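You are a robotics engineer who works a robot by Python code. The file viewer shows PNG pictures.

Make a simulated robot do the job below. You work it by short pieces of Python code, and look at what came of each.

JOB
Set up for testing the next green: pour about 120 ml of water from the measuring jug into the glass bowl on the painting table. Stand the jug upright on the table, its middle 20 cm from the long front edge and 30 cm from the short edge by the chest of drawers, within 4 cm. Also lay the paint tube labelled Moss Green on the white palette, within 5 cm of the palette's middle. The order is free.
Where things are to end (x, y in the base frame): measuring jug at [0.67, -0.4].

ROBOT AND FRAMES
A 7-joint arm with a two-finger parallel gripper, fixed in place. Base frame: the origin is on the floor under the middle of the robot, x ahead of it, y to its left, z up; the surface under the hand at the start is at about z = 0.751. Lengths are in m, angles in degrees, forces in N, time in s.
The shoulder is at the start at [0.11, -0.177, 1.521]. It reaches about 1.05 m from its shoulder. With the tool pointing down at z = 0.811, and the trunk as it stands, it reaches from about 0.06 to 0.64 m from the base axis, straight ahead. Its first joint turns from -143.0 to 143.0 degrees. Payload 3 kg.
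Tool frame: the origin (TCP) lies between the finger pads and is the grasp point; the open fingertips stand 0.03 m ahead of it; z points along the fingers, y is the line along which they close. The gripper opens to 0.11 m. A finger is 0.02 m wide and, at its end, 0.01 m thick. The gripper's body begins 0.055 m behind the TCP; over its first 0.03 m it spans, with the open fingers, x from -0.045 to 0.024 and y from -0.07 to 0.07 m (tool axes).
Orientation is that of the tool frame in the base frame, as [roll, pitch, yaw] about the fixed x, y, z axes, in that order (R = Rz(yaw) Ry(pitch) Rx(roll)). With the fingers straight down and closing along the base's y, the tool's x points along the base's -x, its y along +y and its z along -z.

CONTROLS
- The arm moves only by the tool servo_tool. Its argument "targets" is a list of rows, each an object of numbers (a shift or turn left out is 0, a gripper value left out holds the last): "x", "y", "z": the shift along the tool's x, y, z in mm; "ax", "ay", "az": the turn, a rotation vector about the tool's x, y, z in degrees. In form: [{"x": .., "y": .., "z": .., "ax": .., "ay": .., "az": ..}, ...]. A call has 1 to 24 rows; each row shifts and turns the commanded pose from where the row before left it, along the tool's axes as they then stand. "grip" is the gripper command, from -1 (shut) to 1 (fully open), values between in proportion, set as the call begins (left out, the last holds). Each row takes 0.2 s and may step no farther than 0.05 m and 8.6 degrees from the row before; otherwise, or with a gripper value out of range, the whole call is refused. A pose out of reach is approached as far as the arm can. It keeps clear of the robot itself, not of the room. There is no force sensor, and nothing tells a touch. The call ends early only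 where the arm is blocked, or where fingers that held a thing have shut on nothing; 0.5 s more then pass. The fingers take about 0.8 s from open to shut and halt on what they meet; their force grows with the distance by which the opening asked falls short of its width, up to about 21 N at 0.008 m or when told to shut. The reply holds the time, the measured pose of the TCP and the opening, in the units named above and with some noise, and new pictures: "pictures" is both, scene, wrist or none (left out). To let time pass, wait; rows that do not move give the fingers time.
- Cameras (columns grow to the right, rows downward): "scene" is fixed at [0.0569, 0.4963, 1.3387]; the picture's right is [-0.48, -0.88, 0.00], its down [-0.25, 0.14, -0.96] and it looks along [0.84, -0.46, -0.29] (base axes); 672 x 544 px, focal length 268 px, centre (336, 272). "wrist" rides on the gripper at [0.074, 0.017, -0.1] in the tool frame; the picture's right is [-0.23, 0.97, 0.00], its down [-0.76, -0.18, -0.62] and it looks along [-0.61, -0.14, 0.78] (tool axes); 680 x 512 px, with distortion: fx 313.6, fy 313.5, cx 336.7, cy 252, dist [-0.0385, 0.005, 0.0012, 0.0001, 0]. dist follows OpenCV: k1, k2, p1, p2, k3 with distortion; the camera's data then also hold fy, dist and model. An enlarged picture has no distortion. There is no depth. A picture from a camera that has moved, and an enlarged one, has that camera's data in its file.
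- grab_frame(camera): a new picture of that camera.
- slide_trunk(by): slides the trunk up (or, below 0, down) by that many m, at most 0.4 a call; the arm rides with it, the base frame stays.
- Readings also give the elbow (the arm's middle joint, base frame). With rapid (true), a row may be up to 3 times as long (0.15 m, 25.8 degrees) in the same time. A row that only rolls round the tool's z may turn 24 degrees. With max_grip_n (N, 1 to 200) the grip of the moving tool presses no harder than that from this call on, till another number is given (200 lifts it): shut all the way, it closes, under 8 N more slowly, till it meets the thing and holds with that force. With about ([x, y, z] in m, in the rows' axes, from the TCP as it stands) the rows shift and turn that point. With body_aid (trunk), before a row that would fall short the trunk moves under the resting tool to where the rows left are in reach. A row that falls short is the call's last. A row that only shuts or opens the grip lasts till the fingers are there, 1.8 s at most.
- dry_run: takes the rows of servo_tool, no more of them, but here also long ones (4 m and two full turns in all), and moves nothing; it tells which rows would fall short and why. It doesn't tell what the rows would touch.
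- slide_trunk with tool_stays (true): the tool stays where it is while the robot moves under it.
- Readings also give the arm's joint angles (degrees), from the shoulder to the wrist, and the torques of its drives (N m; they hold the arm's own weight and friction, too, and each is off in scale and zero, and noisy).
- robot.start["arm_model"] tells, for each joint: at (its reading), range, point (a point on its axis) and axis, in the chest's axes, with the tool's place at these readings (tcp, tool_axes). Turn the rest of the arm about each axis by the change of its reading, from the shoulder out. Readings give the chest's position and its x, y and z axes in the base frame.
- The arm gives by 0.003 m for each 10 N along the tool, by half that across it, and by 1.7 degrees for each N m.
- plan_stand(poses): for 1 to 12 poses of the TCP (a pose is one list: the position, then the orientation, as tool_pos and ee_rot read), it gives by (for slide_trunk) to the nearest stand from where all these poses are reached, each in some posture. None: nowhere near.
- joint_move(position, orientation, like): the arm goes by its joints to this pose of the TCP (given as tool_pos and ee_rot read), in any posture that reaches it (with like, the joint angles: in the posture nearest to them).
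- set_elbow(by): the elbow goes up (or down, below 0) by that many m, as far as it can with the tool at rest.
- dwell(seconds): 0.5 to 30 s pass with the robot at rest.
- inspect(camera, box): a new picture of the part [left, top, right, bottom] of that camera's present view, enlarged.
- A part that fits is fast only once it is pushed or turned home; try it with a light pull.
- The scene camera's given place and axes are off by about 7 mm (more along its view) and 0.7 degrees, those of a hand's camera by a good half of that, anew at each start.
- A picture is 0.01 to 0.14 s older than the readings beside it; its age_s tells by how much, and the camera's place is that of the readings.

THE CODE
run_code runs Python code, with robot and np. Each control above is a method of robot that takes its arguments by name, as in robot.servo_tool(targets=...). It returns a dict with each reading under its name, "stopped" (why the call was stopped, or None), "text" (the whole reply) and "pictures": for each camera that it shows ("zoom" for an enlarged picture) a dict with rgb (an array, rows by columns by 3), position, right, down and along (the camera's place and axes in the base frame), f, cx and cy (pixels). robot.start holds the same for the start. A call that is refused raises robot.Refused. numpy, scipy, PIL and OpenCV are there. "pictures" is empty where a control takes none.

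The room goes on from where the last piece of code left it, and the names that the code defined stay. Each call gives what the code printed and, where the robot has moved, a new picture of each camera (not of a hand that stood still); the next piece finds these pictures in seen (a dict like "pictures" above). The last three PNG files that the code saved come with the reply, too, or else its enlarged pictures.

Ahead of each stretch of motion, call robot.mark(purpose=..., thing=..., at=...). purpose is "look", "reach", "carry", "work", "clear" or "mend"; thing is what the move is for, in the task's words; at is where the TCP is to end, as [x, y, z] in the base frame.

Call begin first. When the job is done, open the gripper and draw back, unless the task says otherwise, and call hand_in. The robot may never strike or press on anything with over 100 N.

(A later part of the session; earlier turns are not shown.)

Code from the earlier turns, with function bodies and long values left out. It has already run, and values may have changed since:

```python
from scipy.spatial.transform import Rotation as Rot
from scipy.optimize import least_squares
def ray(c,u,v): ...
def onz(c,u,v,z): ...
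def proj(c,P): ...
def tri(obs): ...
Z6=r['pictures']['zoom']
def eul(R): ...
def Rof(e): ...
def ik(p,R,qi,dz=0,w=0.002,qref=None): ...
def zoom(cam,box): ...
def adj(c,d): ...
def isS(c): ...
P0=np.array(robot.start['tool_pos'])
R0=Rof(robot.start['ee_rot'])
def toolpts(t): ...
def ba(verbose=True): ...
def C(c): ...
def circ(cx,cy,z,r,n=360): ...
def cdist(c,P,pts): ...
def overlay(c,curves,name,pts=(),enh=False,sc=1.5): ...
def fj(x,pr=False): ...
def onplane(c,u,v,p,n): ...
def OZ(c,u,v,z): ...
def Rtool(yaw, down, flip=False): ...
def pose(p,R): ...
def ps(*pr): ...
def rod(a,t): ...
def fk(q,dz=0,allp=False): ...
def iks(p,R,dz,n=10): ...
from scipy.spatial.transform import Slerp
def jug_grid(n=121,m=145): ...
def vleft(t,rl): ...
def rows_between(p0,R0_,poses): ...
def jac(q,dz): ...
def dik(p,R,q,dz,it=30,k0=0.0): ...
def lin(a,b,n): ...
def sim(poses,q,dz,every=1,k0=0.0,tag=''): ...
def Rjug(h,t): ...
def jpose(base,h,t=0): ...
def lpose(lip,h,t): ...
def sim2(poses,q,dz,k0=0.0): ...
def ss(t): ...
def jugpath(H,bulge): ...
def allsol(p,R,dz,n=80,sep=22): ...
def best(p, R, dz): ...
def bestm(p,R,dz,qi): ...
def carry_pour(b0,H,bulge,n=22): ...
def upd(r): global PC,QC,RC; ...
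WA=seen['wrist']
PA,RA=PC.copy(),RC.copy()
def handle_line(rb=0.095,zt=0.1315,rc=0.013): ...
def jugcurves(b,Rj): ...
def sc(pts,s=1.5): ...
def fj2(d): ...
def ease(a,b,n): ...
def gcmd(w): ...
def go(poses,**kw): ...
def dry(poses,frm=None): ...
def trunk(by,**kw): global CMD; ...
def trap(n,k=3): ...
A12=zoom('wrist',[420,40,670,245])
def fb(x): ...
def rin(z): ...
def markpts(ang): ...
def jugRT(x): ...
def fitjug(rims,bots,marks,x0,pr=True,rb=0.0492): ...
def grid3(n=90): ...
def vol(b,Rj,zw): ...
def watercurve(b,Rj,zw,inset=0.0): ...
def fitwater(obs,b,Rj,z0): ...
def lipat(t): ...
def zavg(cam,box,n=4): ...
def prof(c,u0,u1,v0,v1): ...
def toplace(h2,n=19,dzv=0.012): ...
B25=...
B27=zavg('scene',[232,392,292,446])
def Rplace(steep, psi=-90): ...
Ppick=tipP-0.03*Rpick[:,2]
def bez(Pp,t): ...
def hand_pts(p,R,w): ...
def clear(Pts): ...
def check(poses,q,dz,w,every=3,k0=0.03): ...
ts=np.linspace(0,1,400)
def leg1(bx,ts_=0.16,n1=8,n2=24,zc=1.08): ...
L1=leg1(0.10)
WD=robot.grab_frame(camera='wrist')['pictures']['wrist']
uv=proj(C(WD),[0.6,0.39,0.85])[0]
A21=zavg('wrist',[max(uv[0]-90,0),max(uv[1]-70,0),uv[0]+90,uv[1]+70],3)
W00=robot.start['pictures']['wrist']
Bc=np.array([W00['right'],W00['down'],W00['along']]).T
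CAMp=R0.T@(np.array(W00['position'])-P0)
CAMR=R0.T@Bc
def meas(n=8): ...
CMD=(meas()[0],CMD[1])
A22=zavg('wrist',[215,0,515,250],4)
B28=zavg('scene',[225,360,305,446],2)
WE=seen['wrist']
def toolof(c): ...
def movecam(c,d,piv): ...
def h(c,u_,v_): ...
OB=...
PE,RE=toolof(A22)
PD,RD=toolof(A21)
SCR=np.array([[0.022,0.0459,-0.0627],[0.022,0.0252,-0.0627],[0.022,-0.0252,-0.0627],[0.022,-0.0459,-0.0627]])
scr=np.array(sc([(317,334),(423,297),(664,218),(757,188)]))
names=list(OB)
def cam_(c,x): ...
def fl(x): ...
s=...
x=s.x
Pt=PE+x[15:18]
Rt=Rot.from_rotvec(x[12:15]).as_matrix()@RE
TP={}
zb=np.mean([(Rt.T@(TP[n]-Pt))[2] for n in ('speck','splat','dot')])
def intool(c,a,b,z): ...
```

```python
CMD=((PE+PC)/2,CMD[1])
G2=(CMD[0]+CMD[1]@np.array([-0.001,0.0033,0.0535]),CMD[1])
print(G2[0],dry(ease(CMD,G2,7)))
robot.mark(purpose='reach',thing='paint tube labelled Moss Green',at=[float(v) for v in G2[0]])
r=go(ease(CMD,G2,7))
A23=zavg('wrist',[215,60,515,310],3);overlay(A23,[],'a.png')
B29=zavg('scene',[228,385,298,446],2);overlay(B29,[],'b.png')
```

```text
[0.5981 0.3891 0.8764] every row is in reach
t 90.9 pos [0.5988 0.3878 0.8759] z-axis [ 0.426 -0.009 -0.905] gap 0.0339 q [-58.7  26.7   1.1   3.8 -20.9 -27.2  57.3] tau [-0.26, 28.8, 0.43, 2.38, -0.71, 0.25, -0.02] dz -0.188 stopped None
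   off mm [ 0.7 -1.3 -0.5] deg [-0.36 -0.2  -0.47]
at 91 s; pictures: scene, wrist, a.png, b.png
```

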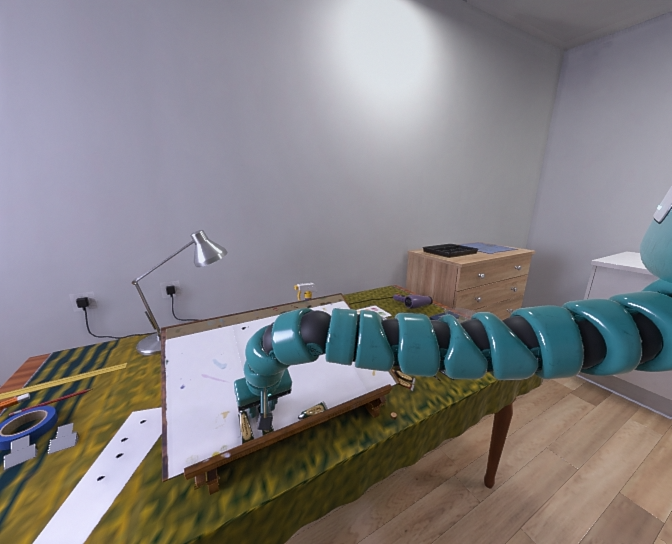

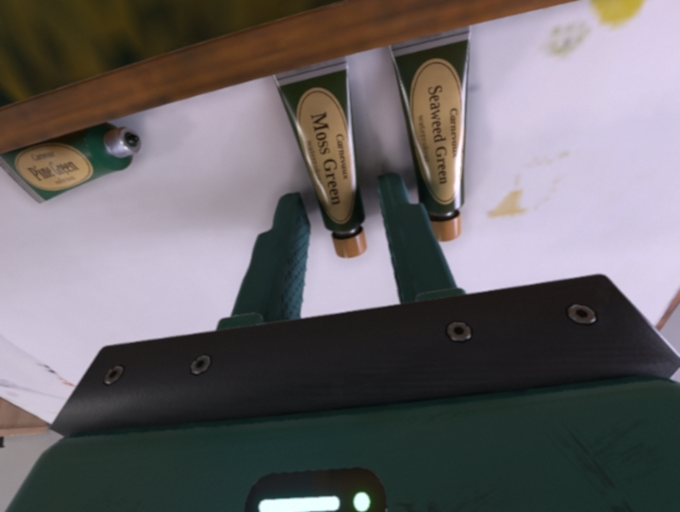

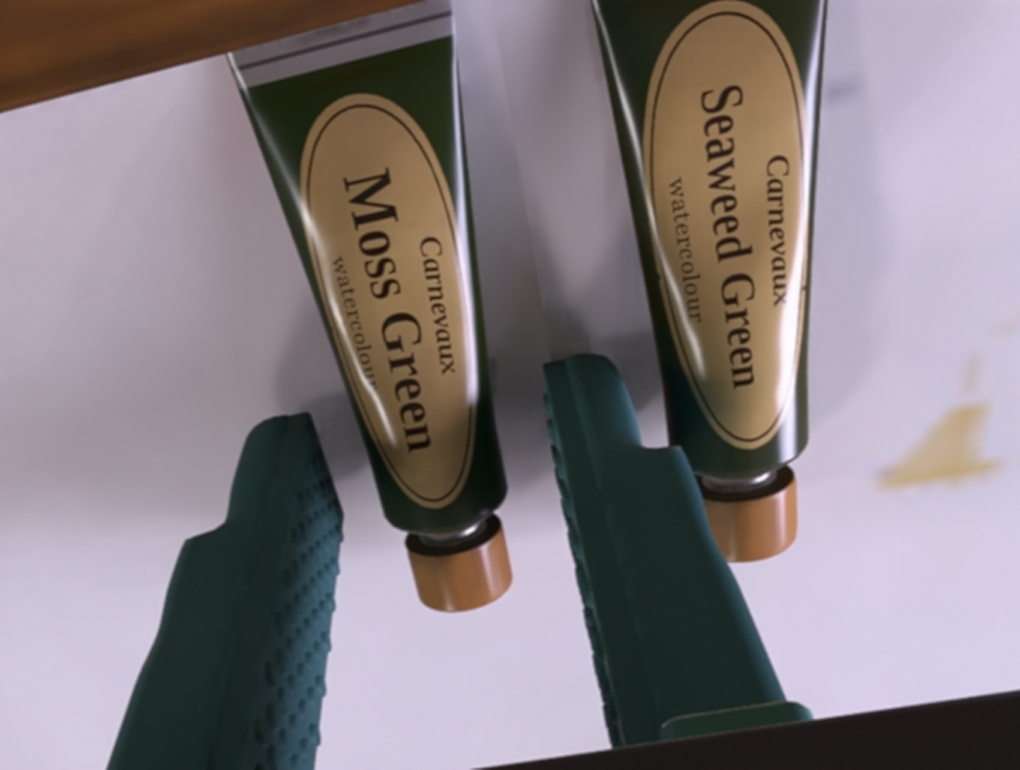

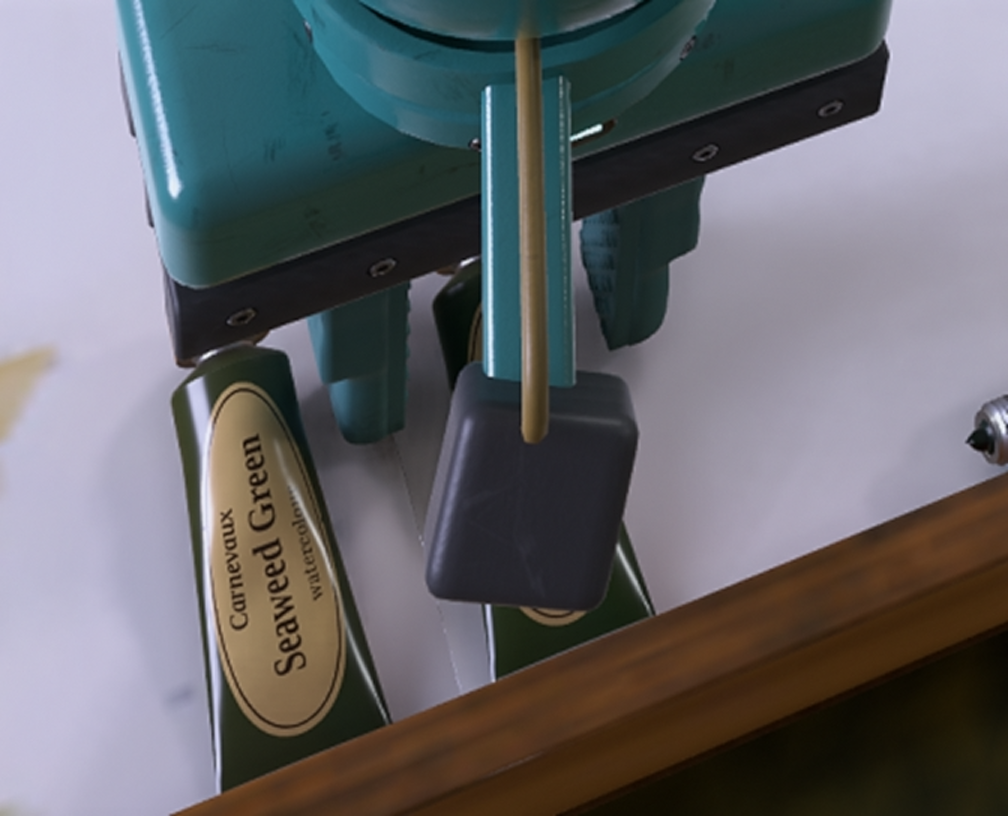

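```python
PF,RF=toolof(A23)
res={}
for n,a,b in [('sh',(460,536),(446.5,507.5)),('lt',(453,529),(438,508)),('splat',(795,527),(879,487)),('speck',(750,208),(844,93)),('lb',(398,211),(355,94))]:
    p,e=tri([(C(A22),a[0]/1.5,a[1]/1.5),(C(A23),b[0]/1.5,b[1]/1.5)]);res[n]=RF.T@(p-PF);print(n,res[n],e)
def toolray(c,a,b):
    P_,R_=toolof(c);o,d=ray(C(c),a/1.5,b/1.5);return R_.T@(o-P_),R_.T@d
def attz(c,a,b,z):o,d=toolray(c,a,b);return o+d*(z-o[2])/d[2]
for z in (0.02,0.025,0.03):print(z,attz(A23,386,520,z),attz(A23,507,495,z))
```

```text
sh [-0.0102 -0.0009  0.0278] [0.0, 0.0]
lt [-0.0052 -0.0014  0.0206] [0.0002, 0.0002]
splat [-0.0283  0.0692  0.0373] [0.0002, 0.0002]
speck [0.0346 0.0599 0.0357] [0.0004, 0.0004]
lb [ 0.047  -0.0006  0.0424] [0.0004, 0.0004]
0.02 [-0.0053 -0.0092  0.02  ] [-0.0049  0.0092  0.02  ]
0.025 [-0.0086 -0.0102  0.025 ] [-0.0082  0.009   0.025 ]
0.03 [-0.0119 -0.0112  0.03  ] [-0.0114  0.0088  0.03  ]
at 91 s; pictures: none, as the robot has not moved
```

```python
G3_=(CMD[0]+CMD[1]@np.array([-0.0005,-0.0004,0.0022]),CMD[1])
r=go([G3_]*5,grip=-1,max_grip_n=9)
A24=zoom('wrist',[215,40,515,290]);overlay(A24,[],'a.png')
if 0.014<r['finger_gap']<0.029:
    robot.mark(purpose='carry',thing='paint tube labelled Moss Green',at=[0.897,-0.225,0.793])
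    up=(CMD[0]+CMD[1]@np.array([-0.016,0,-0.055]),CMD[1])
    r=go(ease(CMD,up,6))
    A25=zoom('wrist',[215,40,515,290]);overlay(A25,[],'b.png')
    B30=zoom('scene',[215,350,325,446]);overlay(B30,[],'c.png')
```

```text
t 92.3 pos [0.6004 0.3875 0.8751] z-axis [ 0.424 -0.01  -0.906] gap 0.0209 q [-58.5  27.    1.2   3.3 -21.  -26.8  57.5] tau [-1.99, 22.02, -0.23, 4.67, -0.37, -0.52, 0.03] dz -0.188 stopped None
   off mm [ 0.9 -1.2  0.5] deg [-0.45 -0.1  -0.41]
t 93.8 pos [0.5907 0.3879 0.9301] z-axis [ 0.423 -0.011 -0.906] gap 0.0209 q [-58.3  26.    0.4   7.7 -21.2 -31.7  53.3] tau [-0.98, 28.2, 0.63, 4.07, -0.86, 0.21, 0.03] dz -0.188 stopped None
   off mm [-0.1 -0.8 -1.1] deg [-0.54  0.   -0.35]
at 94 s; pictures: scene, wrist, a.png, b.png, c.png
```

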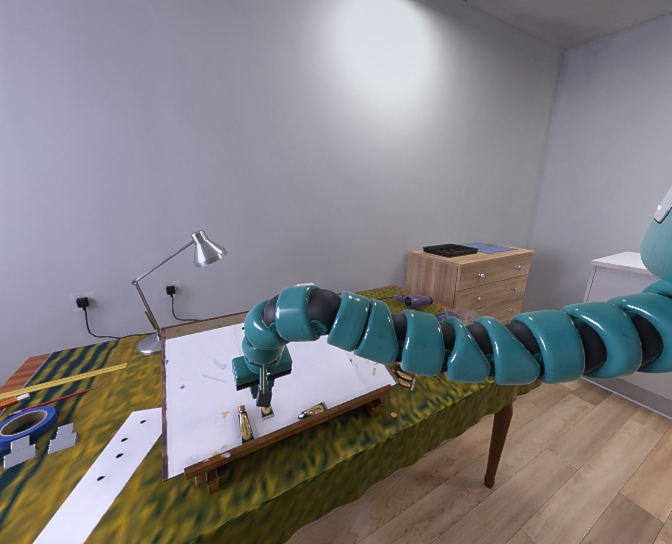

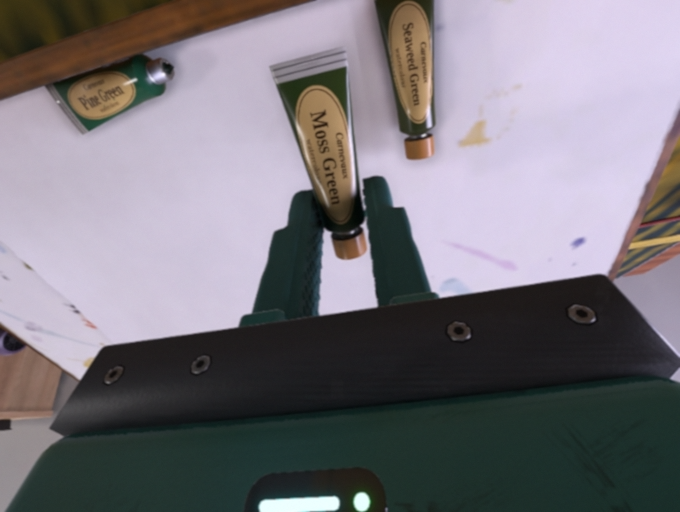

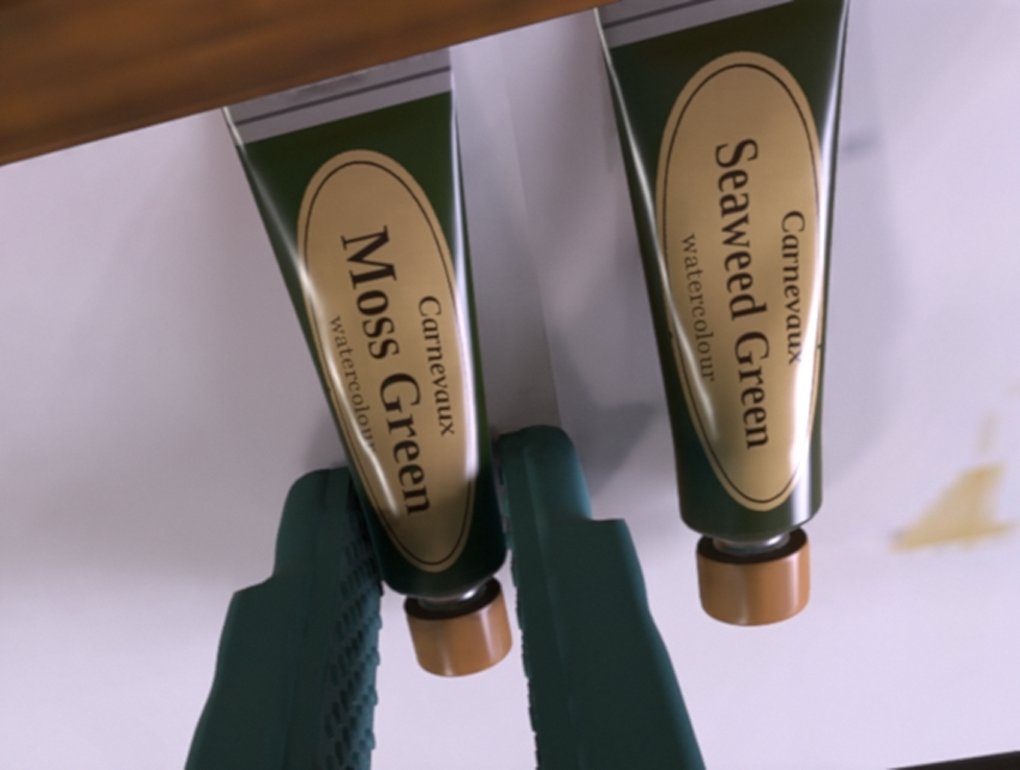

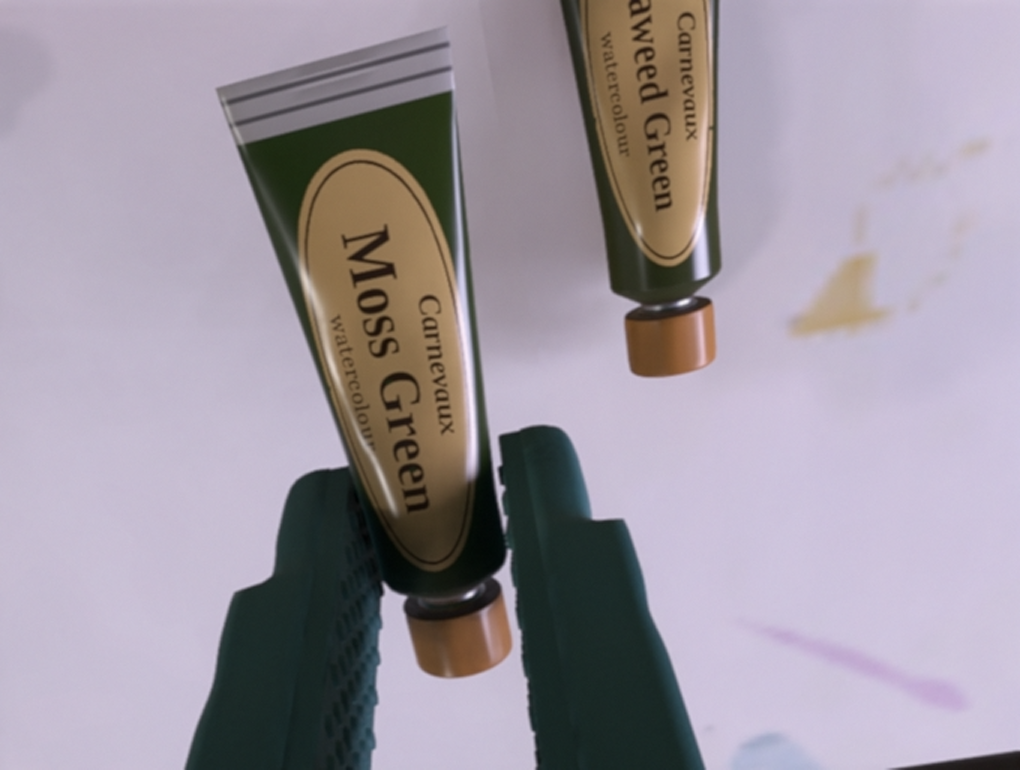

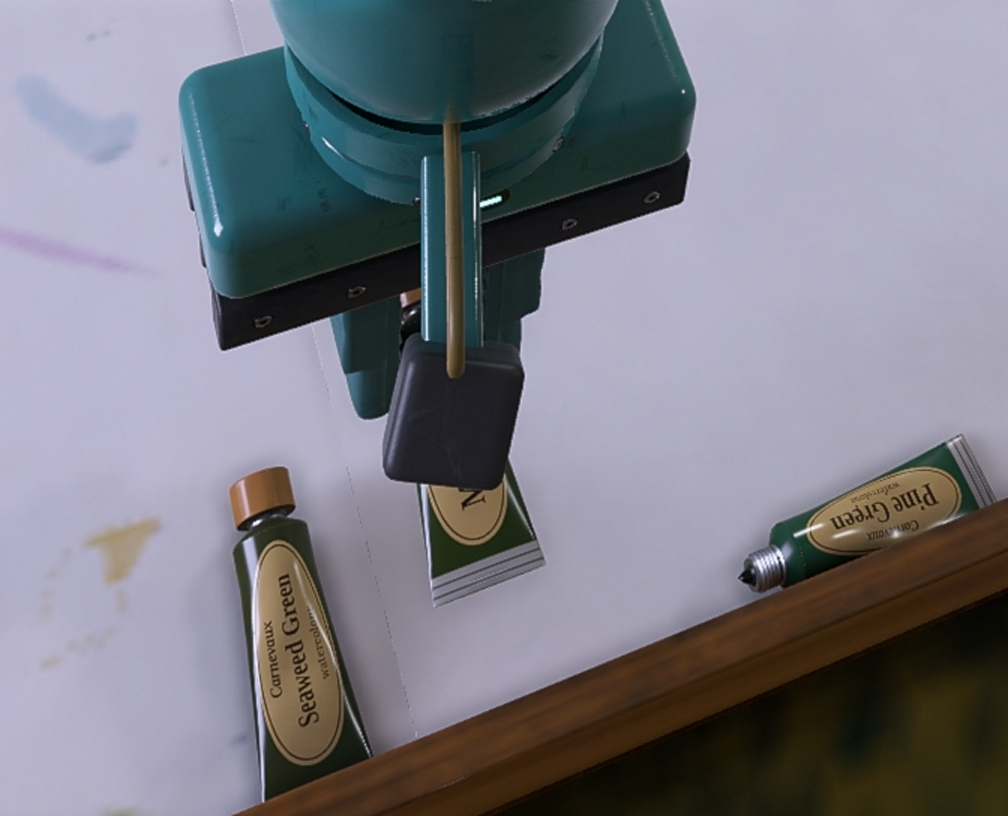

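```python
TIP=np.array([0.916,-0.229,0.766])
for st in (61,62,63,64,65):
    R=Rplace(st,-91);p=TIP-0.03*R[:,2]
    print(st,[bestm(p,R,dz,[0,28,0,4,0,-29,90]) for dz in (-0.33,-0.36)],ps((p,R))['text'])
RP=Rplace(63,-91);PP=TIP-0.03*RP[:,2]
hi=PP+[-0.008,0,0.03+0.15]
def leg2(n=24):
    a=CMD[0];ctrl=[a,a+[0.0,-0.06,0.05],[0.80,0.02,0.985],hi]
    cv_=np.array([bez(ctrl,t) for t in ts]);sl=np.r_[0,np.cumsum(np.linalg.norm(np.diff(cv_,axis=0),axis=1))]
    S=Slerp([0,1],Rot.from_matrix([CMD[1],RP]))
    return [(bez(ctrl,np.interp(t*sl[-1],sl,ts)),S(min(t,1)).as_matrix()) for t in trap(n,3)]
L2=leg2();q=check(L2,QC,-0.188,0.021,2);print(dry(L2+[(PP+[0,0,0.147],RP)]))
tubeP=np.array([[0.06,0.014,0.03],[0.06,-0.014,0.03],[-0.021,0,0.028]])
print(min(min(clear(p+tubeP@R.T).values()) for p,R in L2))
```

```text
61 [(0.65, array([ -7,  26,   8,   6,   7, -25,  83])), (0.68, array([-10,  27,  10,   7,   7, -27,  82]))] by: -0.3
62 [(0.66, array([ -2,  27,   4,   6,   5, -26,  85])), (0.69, array([ -5,  27,   7,   6,   6, -27,  84]))] by: -0.3
63 [(0.68, array([  4,  27,   0,   5,   2, -26,  87])), (0.7, array([  4,  28,   0,   6,   2, -27,  87]))] by: -0.3
64 [(0.71, array([  4,  28,   0,   4,   2, -25,  87])), (0.73, array([  4,  29,   0,   5,   2, -26,  87]))] by: -0.3
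65 [(0.78, array([  4,  30,   0,   0,   2, -23,  86])), (0.77, array([  4,  30,   0,   3,   2, -25,  87]))] by: -0.2
0 [0.591 0.382 0.936] [-57  26   0   9 -21 -32  53] e 0.000 0.0 arm axis easel 0.21 hand easel 0.055
2 [0.604 0.346 0.951] [-55  23   0  13 -21 -35  53] e 0.000 0.0 arm axis easel 0.223 hand easel 0.072
4 [0.633 0.287 0.963] [-51  21   1  17 -19 -38  54] e 0.000 0.0 arm axis easel 0.233 hand easel 0.071
6 [0.664 0.229 0.97 ] [-43  20  -1  19 -20 -39  56] e 0.000 0.0 arm axis easel 0.23 hand easel 0.064
8 [0.696 0.171 0.974] [-30  20  -7  20 -27 -39  57] e 0.000 0.0 arm axis easel 0.22 hand easel 0.055
10 [0.728 0.113 0.977] [-23  19  -8  21 -26 -39  60] e 0.000 0.0 arm axis easel 0.209 hand easel 0.044
12 [0.76  0.055 0.978] [-17  20  -8  20 -22 -39  64] e 0.000 0.0 arm axis easel 0.197 hand easel 0.031
14 [ 0.79  -0.003  0.979] [-10  20  -7  20 -18 -38  69] e 0.000 0.0 arm axis easel 0.184 hand easel 0.02
16 [ 0.82  -0.063  0.978] [ -4  21  -7  18 -13 -36  74] e 0.000 0.0 arm axis easel 0.182 hand easel 0.045
18 [ 0.849 -0.122  0.977] [  2  22  -6  16  -8 -34  80] e 0.000 0.0 arm axis easel 0.2 hand easel 0.107
20 [ 0.876 -0.183  0.975] [  5  24  -4  12  -3 -32  85] e 0.000 0.0 arm axis easel 0.233 hand easel 0.119
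22 [ 0.891 -0.221  0.973] [  6  26  -2   9   1 -29  87] e 0.000 0.0 arm axis jug 0.258 hand easel 0.142
23 [ 0.894 -0.229  0.973] [  6  27  -1   8   1 -29  87] e 0.000 0.0 arm axis jug 0.255 hand jug 0.147
every row is in reach
0.00624018809154767
at 94 s; pictures: scene, wrist
```

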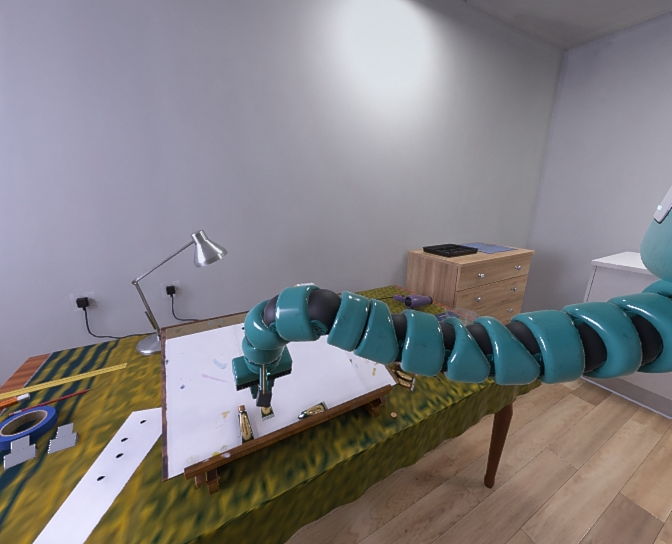

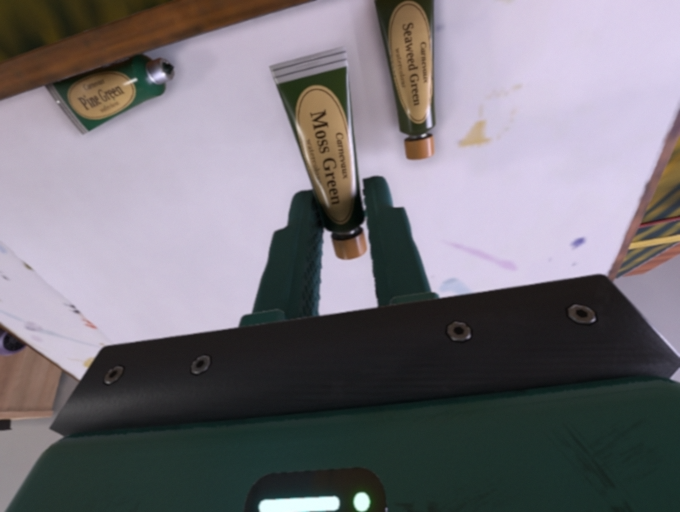

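```python
def leg2(n=24):
    a=CMD[0];ctrl=[a,a+[0.01,-0.09,0.09],[0.79,-0.02,1.09],hi]
    cv_=np.array([bez(ctrl,t) for t in ts]);sl=np.r_[0,np.cumsum(np.linalg.norm(np.diff(cv_,axis=0),axis=1))]
    S=Slerp([0,1],Rot.from_matrix([CMD[1],RP]))
    return [(bez(ctrl,np.interp(t*sl[-1],sl,ts)),Rot.from_euler('y',-13*np.sin(np.pi*t),degrees=True).as_matrix()@S(min(t,1)).as_matrix()) for t in trap(n,3)]
L2=leg2();q=check(L2,QC,-0.188,0.021,2);d=dry(L2+[(PP+[0,0,0.147],RP)]);m=min(min(clear(p+tubeP@R.T).values()) for p,R in L2);print(d,m)
if d=='every row is in reach' and m>0.03:
    robot.mark(purpose='carry',thing='paint tube labelled Moss Green',at=[float(v) for v in PP])
    r=go(L2)
    WG=robot.grab_frame(camera='wrist')['pictures']['wrist']
    A26=zavg('wrist',[150,0,560,310],2);overlay(A26,[],'a.png')
    print(np.round(fk(QC,-0.338,True)[2],2),clear(fk(QC,-0.338,True)[2][:-1]))
```

```text
0 [0.592 0.383 0.937] [-58  26   0   9 -21 -32  53] e 0.000 0.0 arm axis easel 0.211 hand easel 0.056
2 [0.601 0.349 0.961] [-57  23   0  14 -24 -35  52] e 0.000 0.0 arm axis easel 0.232 hand easel 0.081
4 [0.625 0.291 0.989] [-55  21   1  19 -25 -38  52] e 0.000 0.0 arm axis easel 0.253 hand easel 0.097
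6 [0.653 0.231 1.009] [-50  19   2  22 -26 -39  53] e 0.000 0.0 arm axis easel 0.267 hand easel 0.102
8 [0.683 0.171 1.023] [-40  18  -2  24 -31 -39  54] e 0.000 0.0 arm axis easel 0.255 hand easel 0.101
10 [0.714 0.111 1.031] [-33  18  -3  25 -28 -39  56] e 0.000 0.0 arm axis easel 0.238 hand easel 0.094
12 [0.746 0.051 1.035] [-24  18  -4  25 -26 -39  60] e 0.000 0.0 arm axis easel 0.232 hand easel 0.084
14 [ 0.779 -0.01   1.033] [-15  18  -6  24 -22 -38  65] e 0.000 0.0 arm axis easel 0.235 hand easel 0.07
16 [ 0.811 -0.07   1.026] [ -5  19  -8  22 -18 -37  70] e 0.000 0.0 arm axis easel 0.227 hand easel 0.077
18 [ 0.843 -0.129  1.013] [  4  21  -8  19 -13 -35  78] e 0.000 0.0 arm axis easel 0.232 hand easel 0.118
20 [ 0.873 -0.187  0.993] [ 10  24  -7  14  -6 -32  85] e 0.000 0.0 arm axis easel 0.248 hand easel 0.136
22 [ 0.891 -0.222  0.977] [ 11  26  -5   9  -1 -29  88] e 0.000 0.0 arm axis jug 0.259 hand easel 0.144
23 [ 0.894 -0.229  0.973] [ 11  27  -4   8   0 -29  89] e 0.000 0.0 arm axis jug 0.255 hand jug 0.147
every row is in reach 0.039862762665573016
t 99.8 pos [ 0.893  -0.2321  0.9756] z-axis [ 0.457 -0.007 -0.889] gap 0.0209 q [ 20.8  26.9 -11.7   8.   -4.9 -28.6  91.9] tau [-1.28, 28.17, 0.11, 5.61, 0.11, 0.44, 0.05] dz -0.189 stopped None
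   off mm [-1.4 -3.1  2.9] deg [-0.26 -0.2  -0.41]
[[ 0.11 -0.18  1.18]
 [ 0.11 -0.18  1.1 ]
 [ 0.14 -0.19  1.04]
 [ 0.19 -0.21  1.  ]
 [ 0.25 -0.23  0.99]
 [ 0.31 -0.24  0.98]
 [ 0.37 -0.24  0.97]
 [ 0.44 -0.23  0.97]
 [ 0.5  -0.23  0.98]
 [ 0.57 -0.23  1.  ]
 [ 0.63 -0.23  1.02]
 [ 0.68 -0.23  1.05]
 [ 0.74 -0.23  1.04]
 [ 0.8  -0.23  1.  ]
 [ 0.83 -0.23  0.95]
 [ 0.89 -0.23  0.83]] {'jug': np.float64(0.16768476031532314), 'handle': np.float64(0.20318049948355488), 'bowl': np.float64(0.1833685515837379), 'table': np.float64(0.1995287208058507), 'easel': np.float64(0.23016895510883098)}
at 100 s; pictures: scene, wrist, a.png
```

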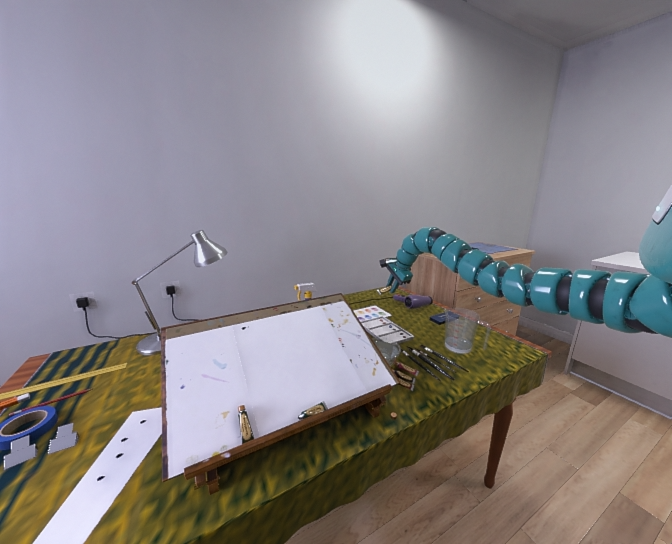

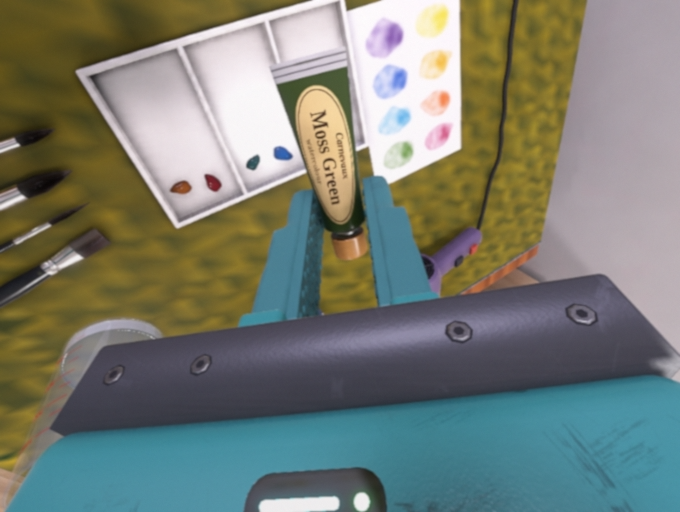

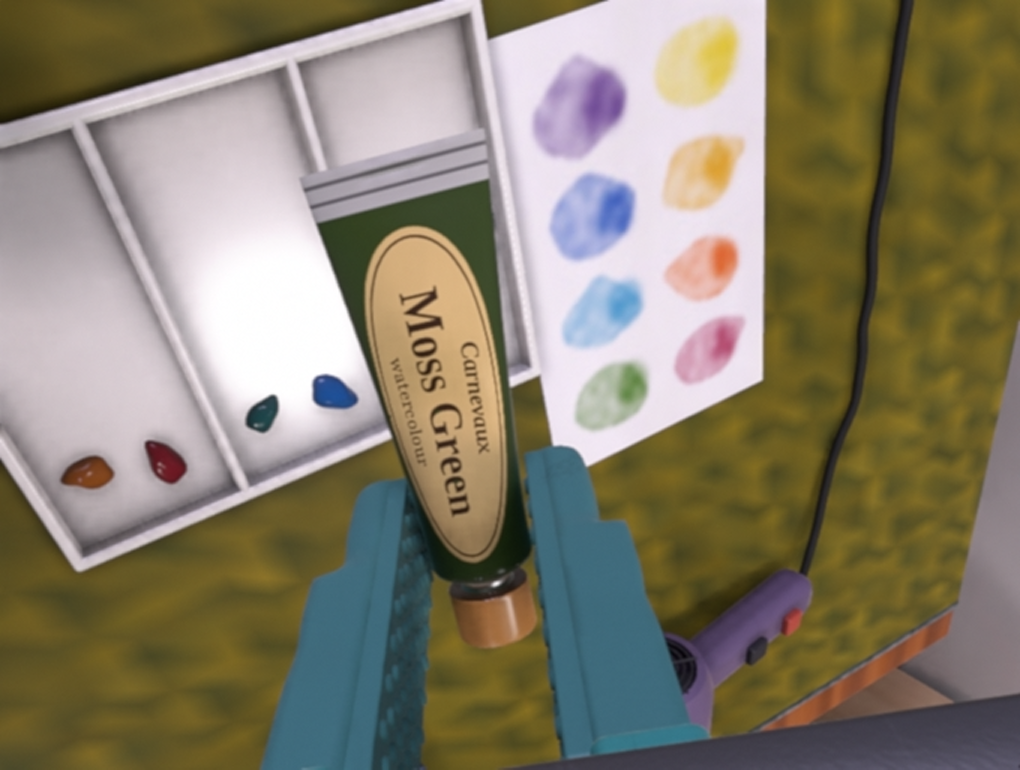

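```python
CMD=((toolof(WG)[0]+PC)/2,CMD[1])
r=trunk(-0.15)
WH=robot.grab_frame(camera='wrist')['pictures']['wrist']
A27=zavg('wrist',[110,0,520,310],2)
B31=zavg('scene',[350,296,420,350],2)
pal=[np.linspace(a,b,30) for a,b in [([0.8822,-0.1582,0.765],[0.8782,-0.2883,0.765]),([0.9536,-0.1598,0.765],[0.9509,-0.2902,0.765]),([0.8087,-0.1533,0.765],[1.0263,-0.1582,0.765]),([0.8062,-0.2899,0.765],[1.0222,-0.2947,0.765])]]
PH,RH=toolof(A27)
tips=[PH+RH@np.array(v) for v in ([0.01,0.0105,0.03],[0.01,-0.0105,0.03],[0.01,-0.0205,0.03],[-0.01,-0.0205,0.03],[0.06,0.014,0.029],[0.06,-0.014,0.029])]
overlay(A27,pal,'a.png',pts=tips);overlay(B31,pal,'b.png',pts=tips);print(PH,np.array(tips))
```

```text
t 102.5 pos [ 0.893  -0.2299  0.8276] z-axis [ 0.459 -0.007 -0.889] gap 0.0209 q [ 22.6  27.4 -12.9   7.2  -4.8 -28.2  92.7] tau [-0.35, 26.18, 0.0, 4.91, 0.08, 0.31, -0.04] dz -0.341 stopped None
   off mm [-0.5  3.   1.2]
[ 0.8946 -0.2315  0.828 ] [[ 0.9179 -0.222   0.8062]
 [ 0.8993 -0.2215  0.7966]
 [ 0.8904 -0.2213  0.792 ]
 [ 0.8899 -0.2413  0.7919]
 [ 0.9218 -0.172   0.8089]
 [ 0.8969 -0.1714  0.7961]]
at 102 s; pictures: scene, wrist, a.png, b.png
```

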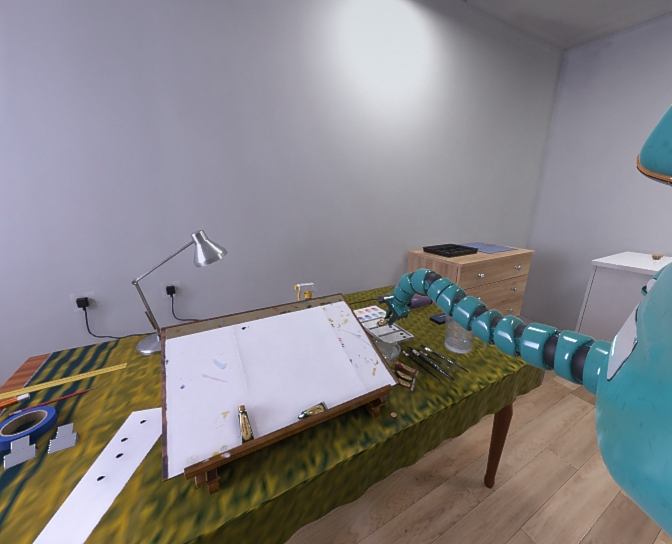

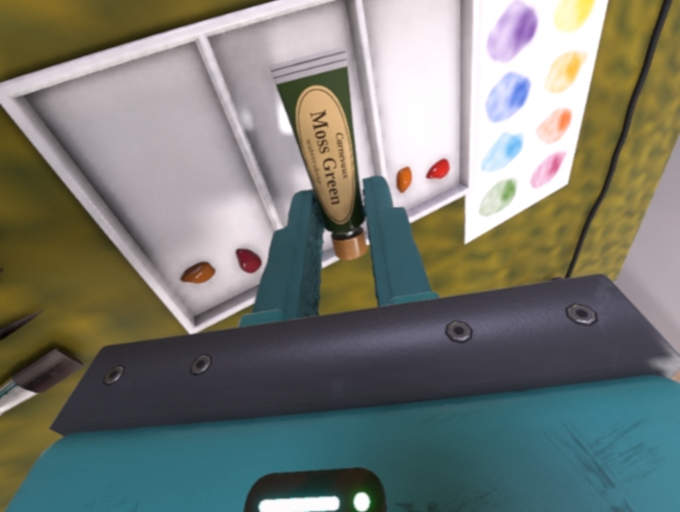

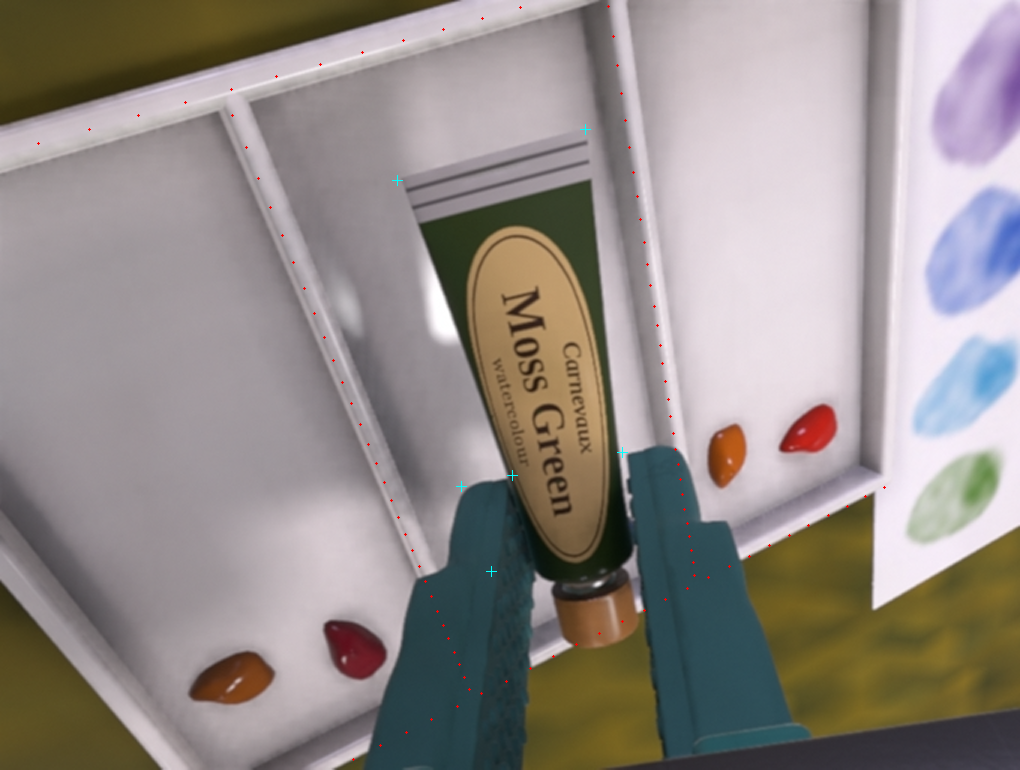

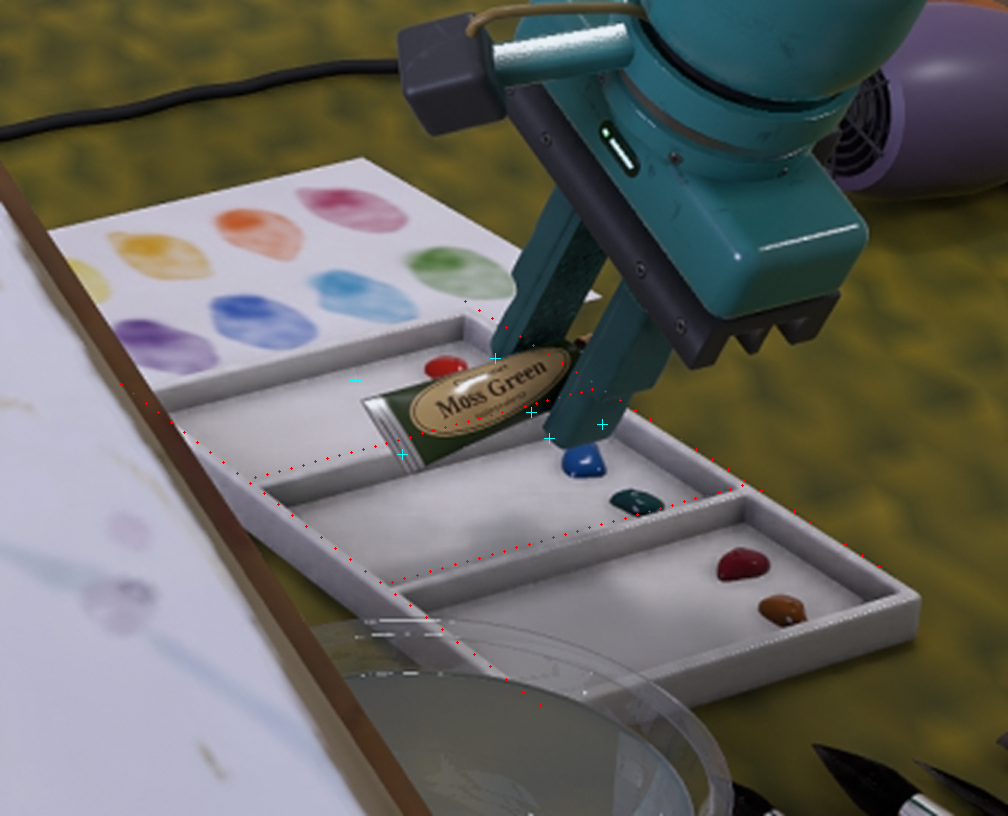

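```python
def hdiff(c,top_,bot_,z=0.765):
    p=OZ(c,top_[0]/1.5,top_[1]/1.5,z);s=least_squares(lambda x:proj(C(c),p-[0,0,x[0]])[0]-np.array(bot_)/1.5,[0.01]);return s.x,s.fun
print('inner',hdiff(A12,(566,76),(555,99)),hdiff(B25,(743,22),(740,57)),hdiff(B31,(464,317),(463,341)),'outer',hdiff(B25,(967,148),(962,205)))
print('corner nl',tri([(C(WG),76,70),(C(A12),79/1.5,432/1.5)]),'nr',tri([(C(A26),80/1.5,572/1.5),(C(A12),382/1.5,716/1.5),(C(WH),191,335)]),'fr',tri([(C(A26),540/1.5,375/1.5),(C(A12),922/1.5,297/1.5),(C(A27),890/1.5,484/1.5)]))
print('div',tri([(C(A26),80/1.5,124/1.5),(C(A27),236/1.5,98/1.5),(C(A12),252/1.5,311/1.5)]),'card',tri([(C(A26),763/1.5,380/1.5),(C(WH),568,184)]))
print([OZ(A27,a/1.5,b/1.5,0.765) for a,b in [(236,98),(425,570),(616,2),(678,440),(890,484)]],OZ(WH,191,335,0.765))
print('blobs',[OZ(A26,a/1.5,b/1.5,0.756) for a,b in [(268,395),(322,375)]])
```

```text
inner (array([0.0088]), array([-1.3628, -0.8164])) (array([0.0092]), array([0.1504, 0.0119])) (array([0.0088]), array([-0.222 , -0.0123])) outer (array([0.0144]), array([-0.2363, -0.0222]))
corner nl (array([ 0.8099, -0.1512,  0.7619]), [0.0009, 0.0009]) nr (array([ 0.8067, -0.2901,  0.7644]), [0.0005, 0.0003, 0.0003]) fr (array([ 1.0244, -0.295 ,  0.7644]), [0.0004, 0.001, 0.0007])
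div (array([ 0.8839, -0.1569,  0.7625]), [0.0005, 0.0007, 0.0004]) card (array([ 1.171 , -0.3593,  0.7521]), [0.0001, 0.0001])
[array([ 0.8839, -0.1563,  0.765 ]), array([ 0.8804, -0.2496,  0.765 ]), array([ 0.9554, -0.1596,  0.765 ]), array([ 0.9529, -0.2478,  0.765 ]), array([ 1.0248, -0.295 ,  0.765 ])] [ 0.8067 -0.2895  0.765 ]
blobs [array([ 0.9052, -0.2581,  0.756 ]), array([ 0.9293, -0.2591,  0.756 ])]
at 102 s; pictures: none, as the robot has not moved
```

```python
CMD=((PH+PC)/2,CMD[1])
a=CMD[0];e=a+[0.009,0.0025,-0.0345]
D=[(bez([a,a+[0.009,0.0025,-0.008],e],t),CMD[1]) for t in ss(np.arange(1,8)/7)]
print(dry(D))
robot.mark(purpose='carry',thing='paint tube labelled Moss Green',at=[float(v) for v in e])
r=go(D)
A28=zoom('wrist',[150,0,520,310]);B32=zavg('scene',[360,305,410,345],2)
overlay(A28,[],'a.png');overlay(B32,[],'b.png')
```

```text
every row is in reach
t 104.2 pos [ 0.9022 -0.2286  0.792 ] z-axis [ 0.459 -0.007 -0.889] gap 0.0209 q [ 20.5  28.2 -11.4   4.3  -3.4 -24.9  93. ] tau [-0.87, 18.85, 0.19, 4.9, 0.0, 0.31, 0.06] dz -0.341 stopped None
   off mm [-0.6 -0.4 -1.3] deg [-0.26 -0.3  -0.41]
at 104 s; pictures: scene, wrist, a.png, b.png
```

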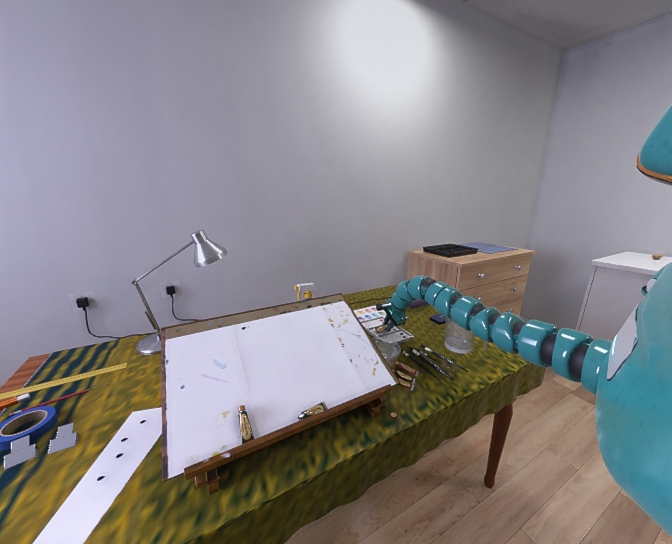

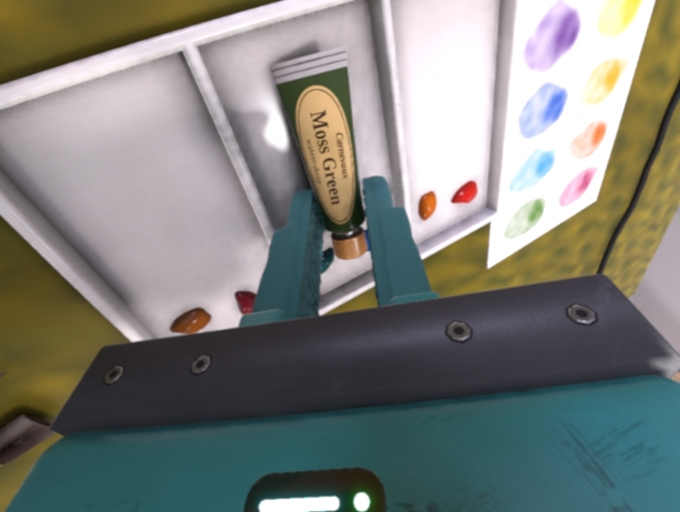

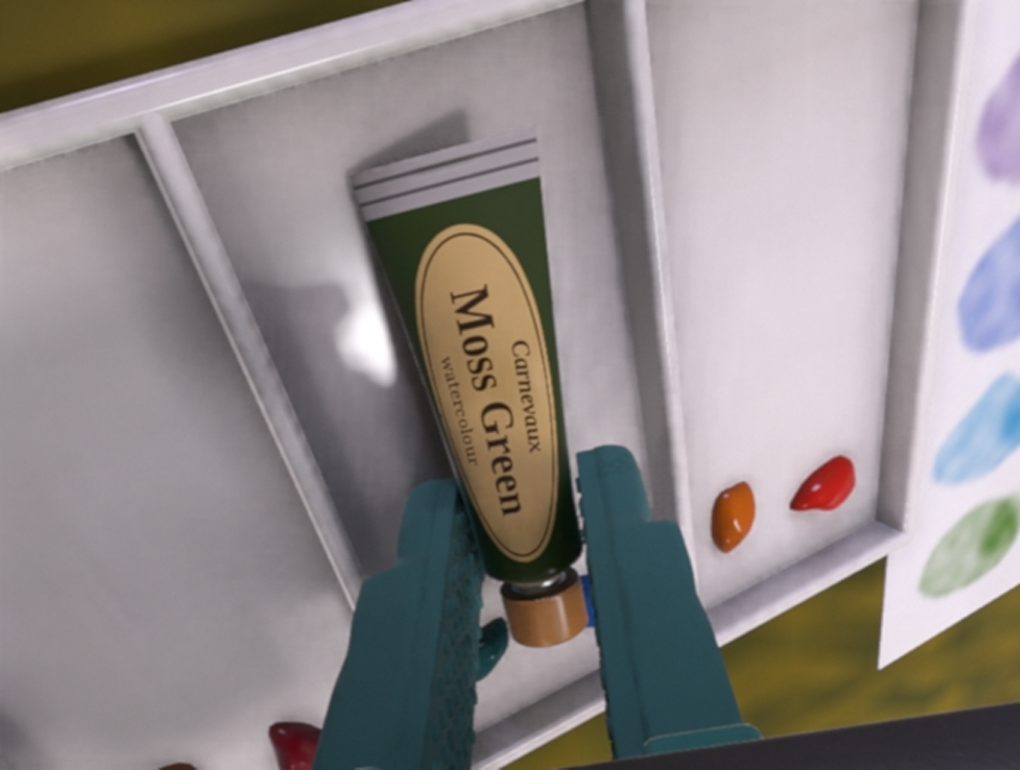

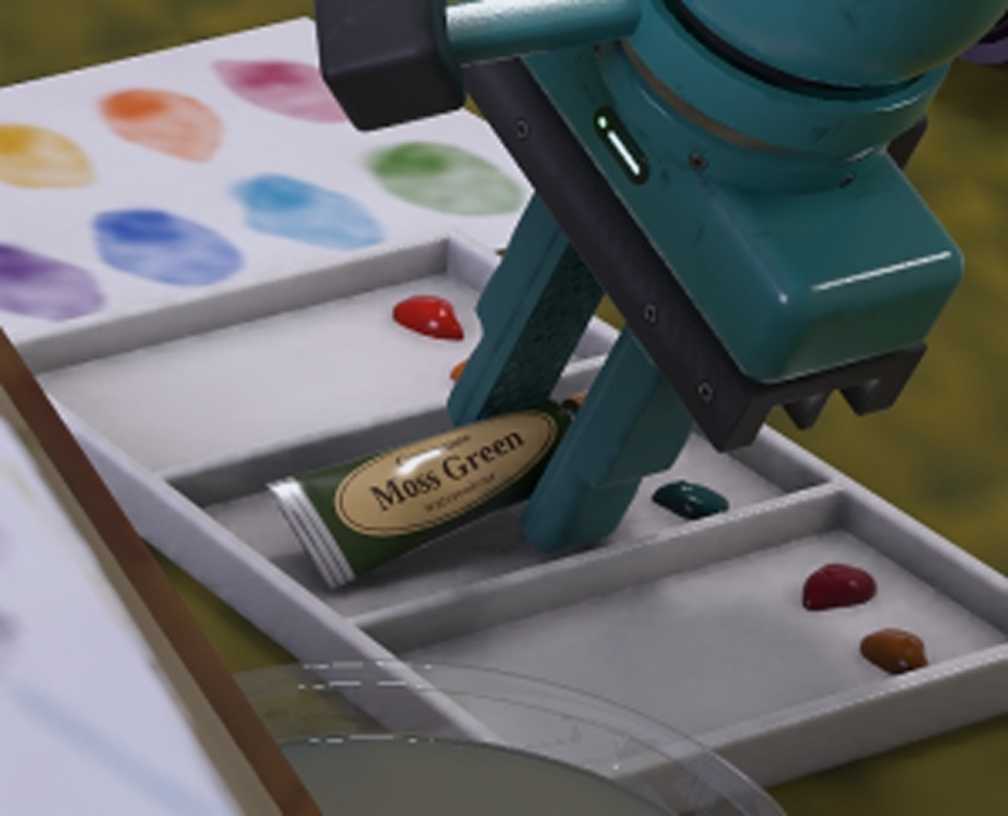

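```python
fin=CMD[0]+[-0.06,0,0.14]
robot.mark(purpose='clear',thing='paint tube labelled Moss Green',at=[float(v) for v in fin])
o1=(CMD[0]+CMD[1]@np.array([0,0.001,-0.0005]),CMD[1]);o2=(CMD[0]+CMD[1]@np.array([0,0.0035,-0.001]),CMD[1])
r=go([o1,o2,o2],grip=gcmd(0.028))
A29=zoom('wrist',[150,0,520,310]);B33=zoom('scene',[360,305,410,345])
overlay(A29,[],'a.png');overlay(B33,[],'b.png')
U=ease(CMD,(fin,CMD[1]),9);print(dry(U));check(U,QC,-0.341,0.028,4)
```

```text
t 105.3 pos [ 0.905  -0.2295  0.7947] z-axis [ 0.459 -0.005 -0.889] gap 0.0309 q [ 20.   28.8 -10.9   3.4  -2.5 -24.3  92.9] tau [-0.22, 19.19, 0.05, -2.29, 0.06, -1.44, 0.01] dz -0.341 stopped None
   off mm [-0.5 -1.2 -1.1] deg [-0.06 -0.3  -0.51]
every row is in reach
0 [ 0.903 -0.228  0.801] [ 18  30 -10   3  -1 -24  92] e 0.000 0.0 arm axis jug 0.167 hand table 0.011
4 [ 0.869 -0.228  0.876] [ 19  26 -11  12  -5 -33  90] e 0.000 0.0 arm axis jug 0.179 hand table 0.086
8 [ 0.843 -0.228  0.933] [ 16  26  -9  15  -4 -38  89] e 0.000 0.0 arm axis jug 0.198 hand jug 0.099
at 105 s; pictures: scene, wrist, a.png, b.png
```

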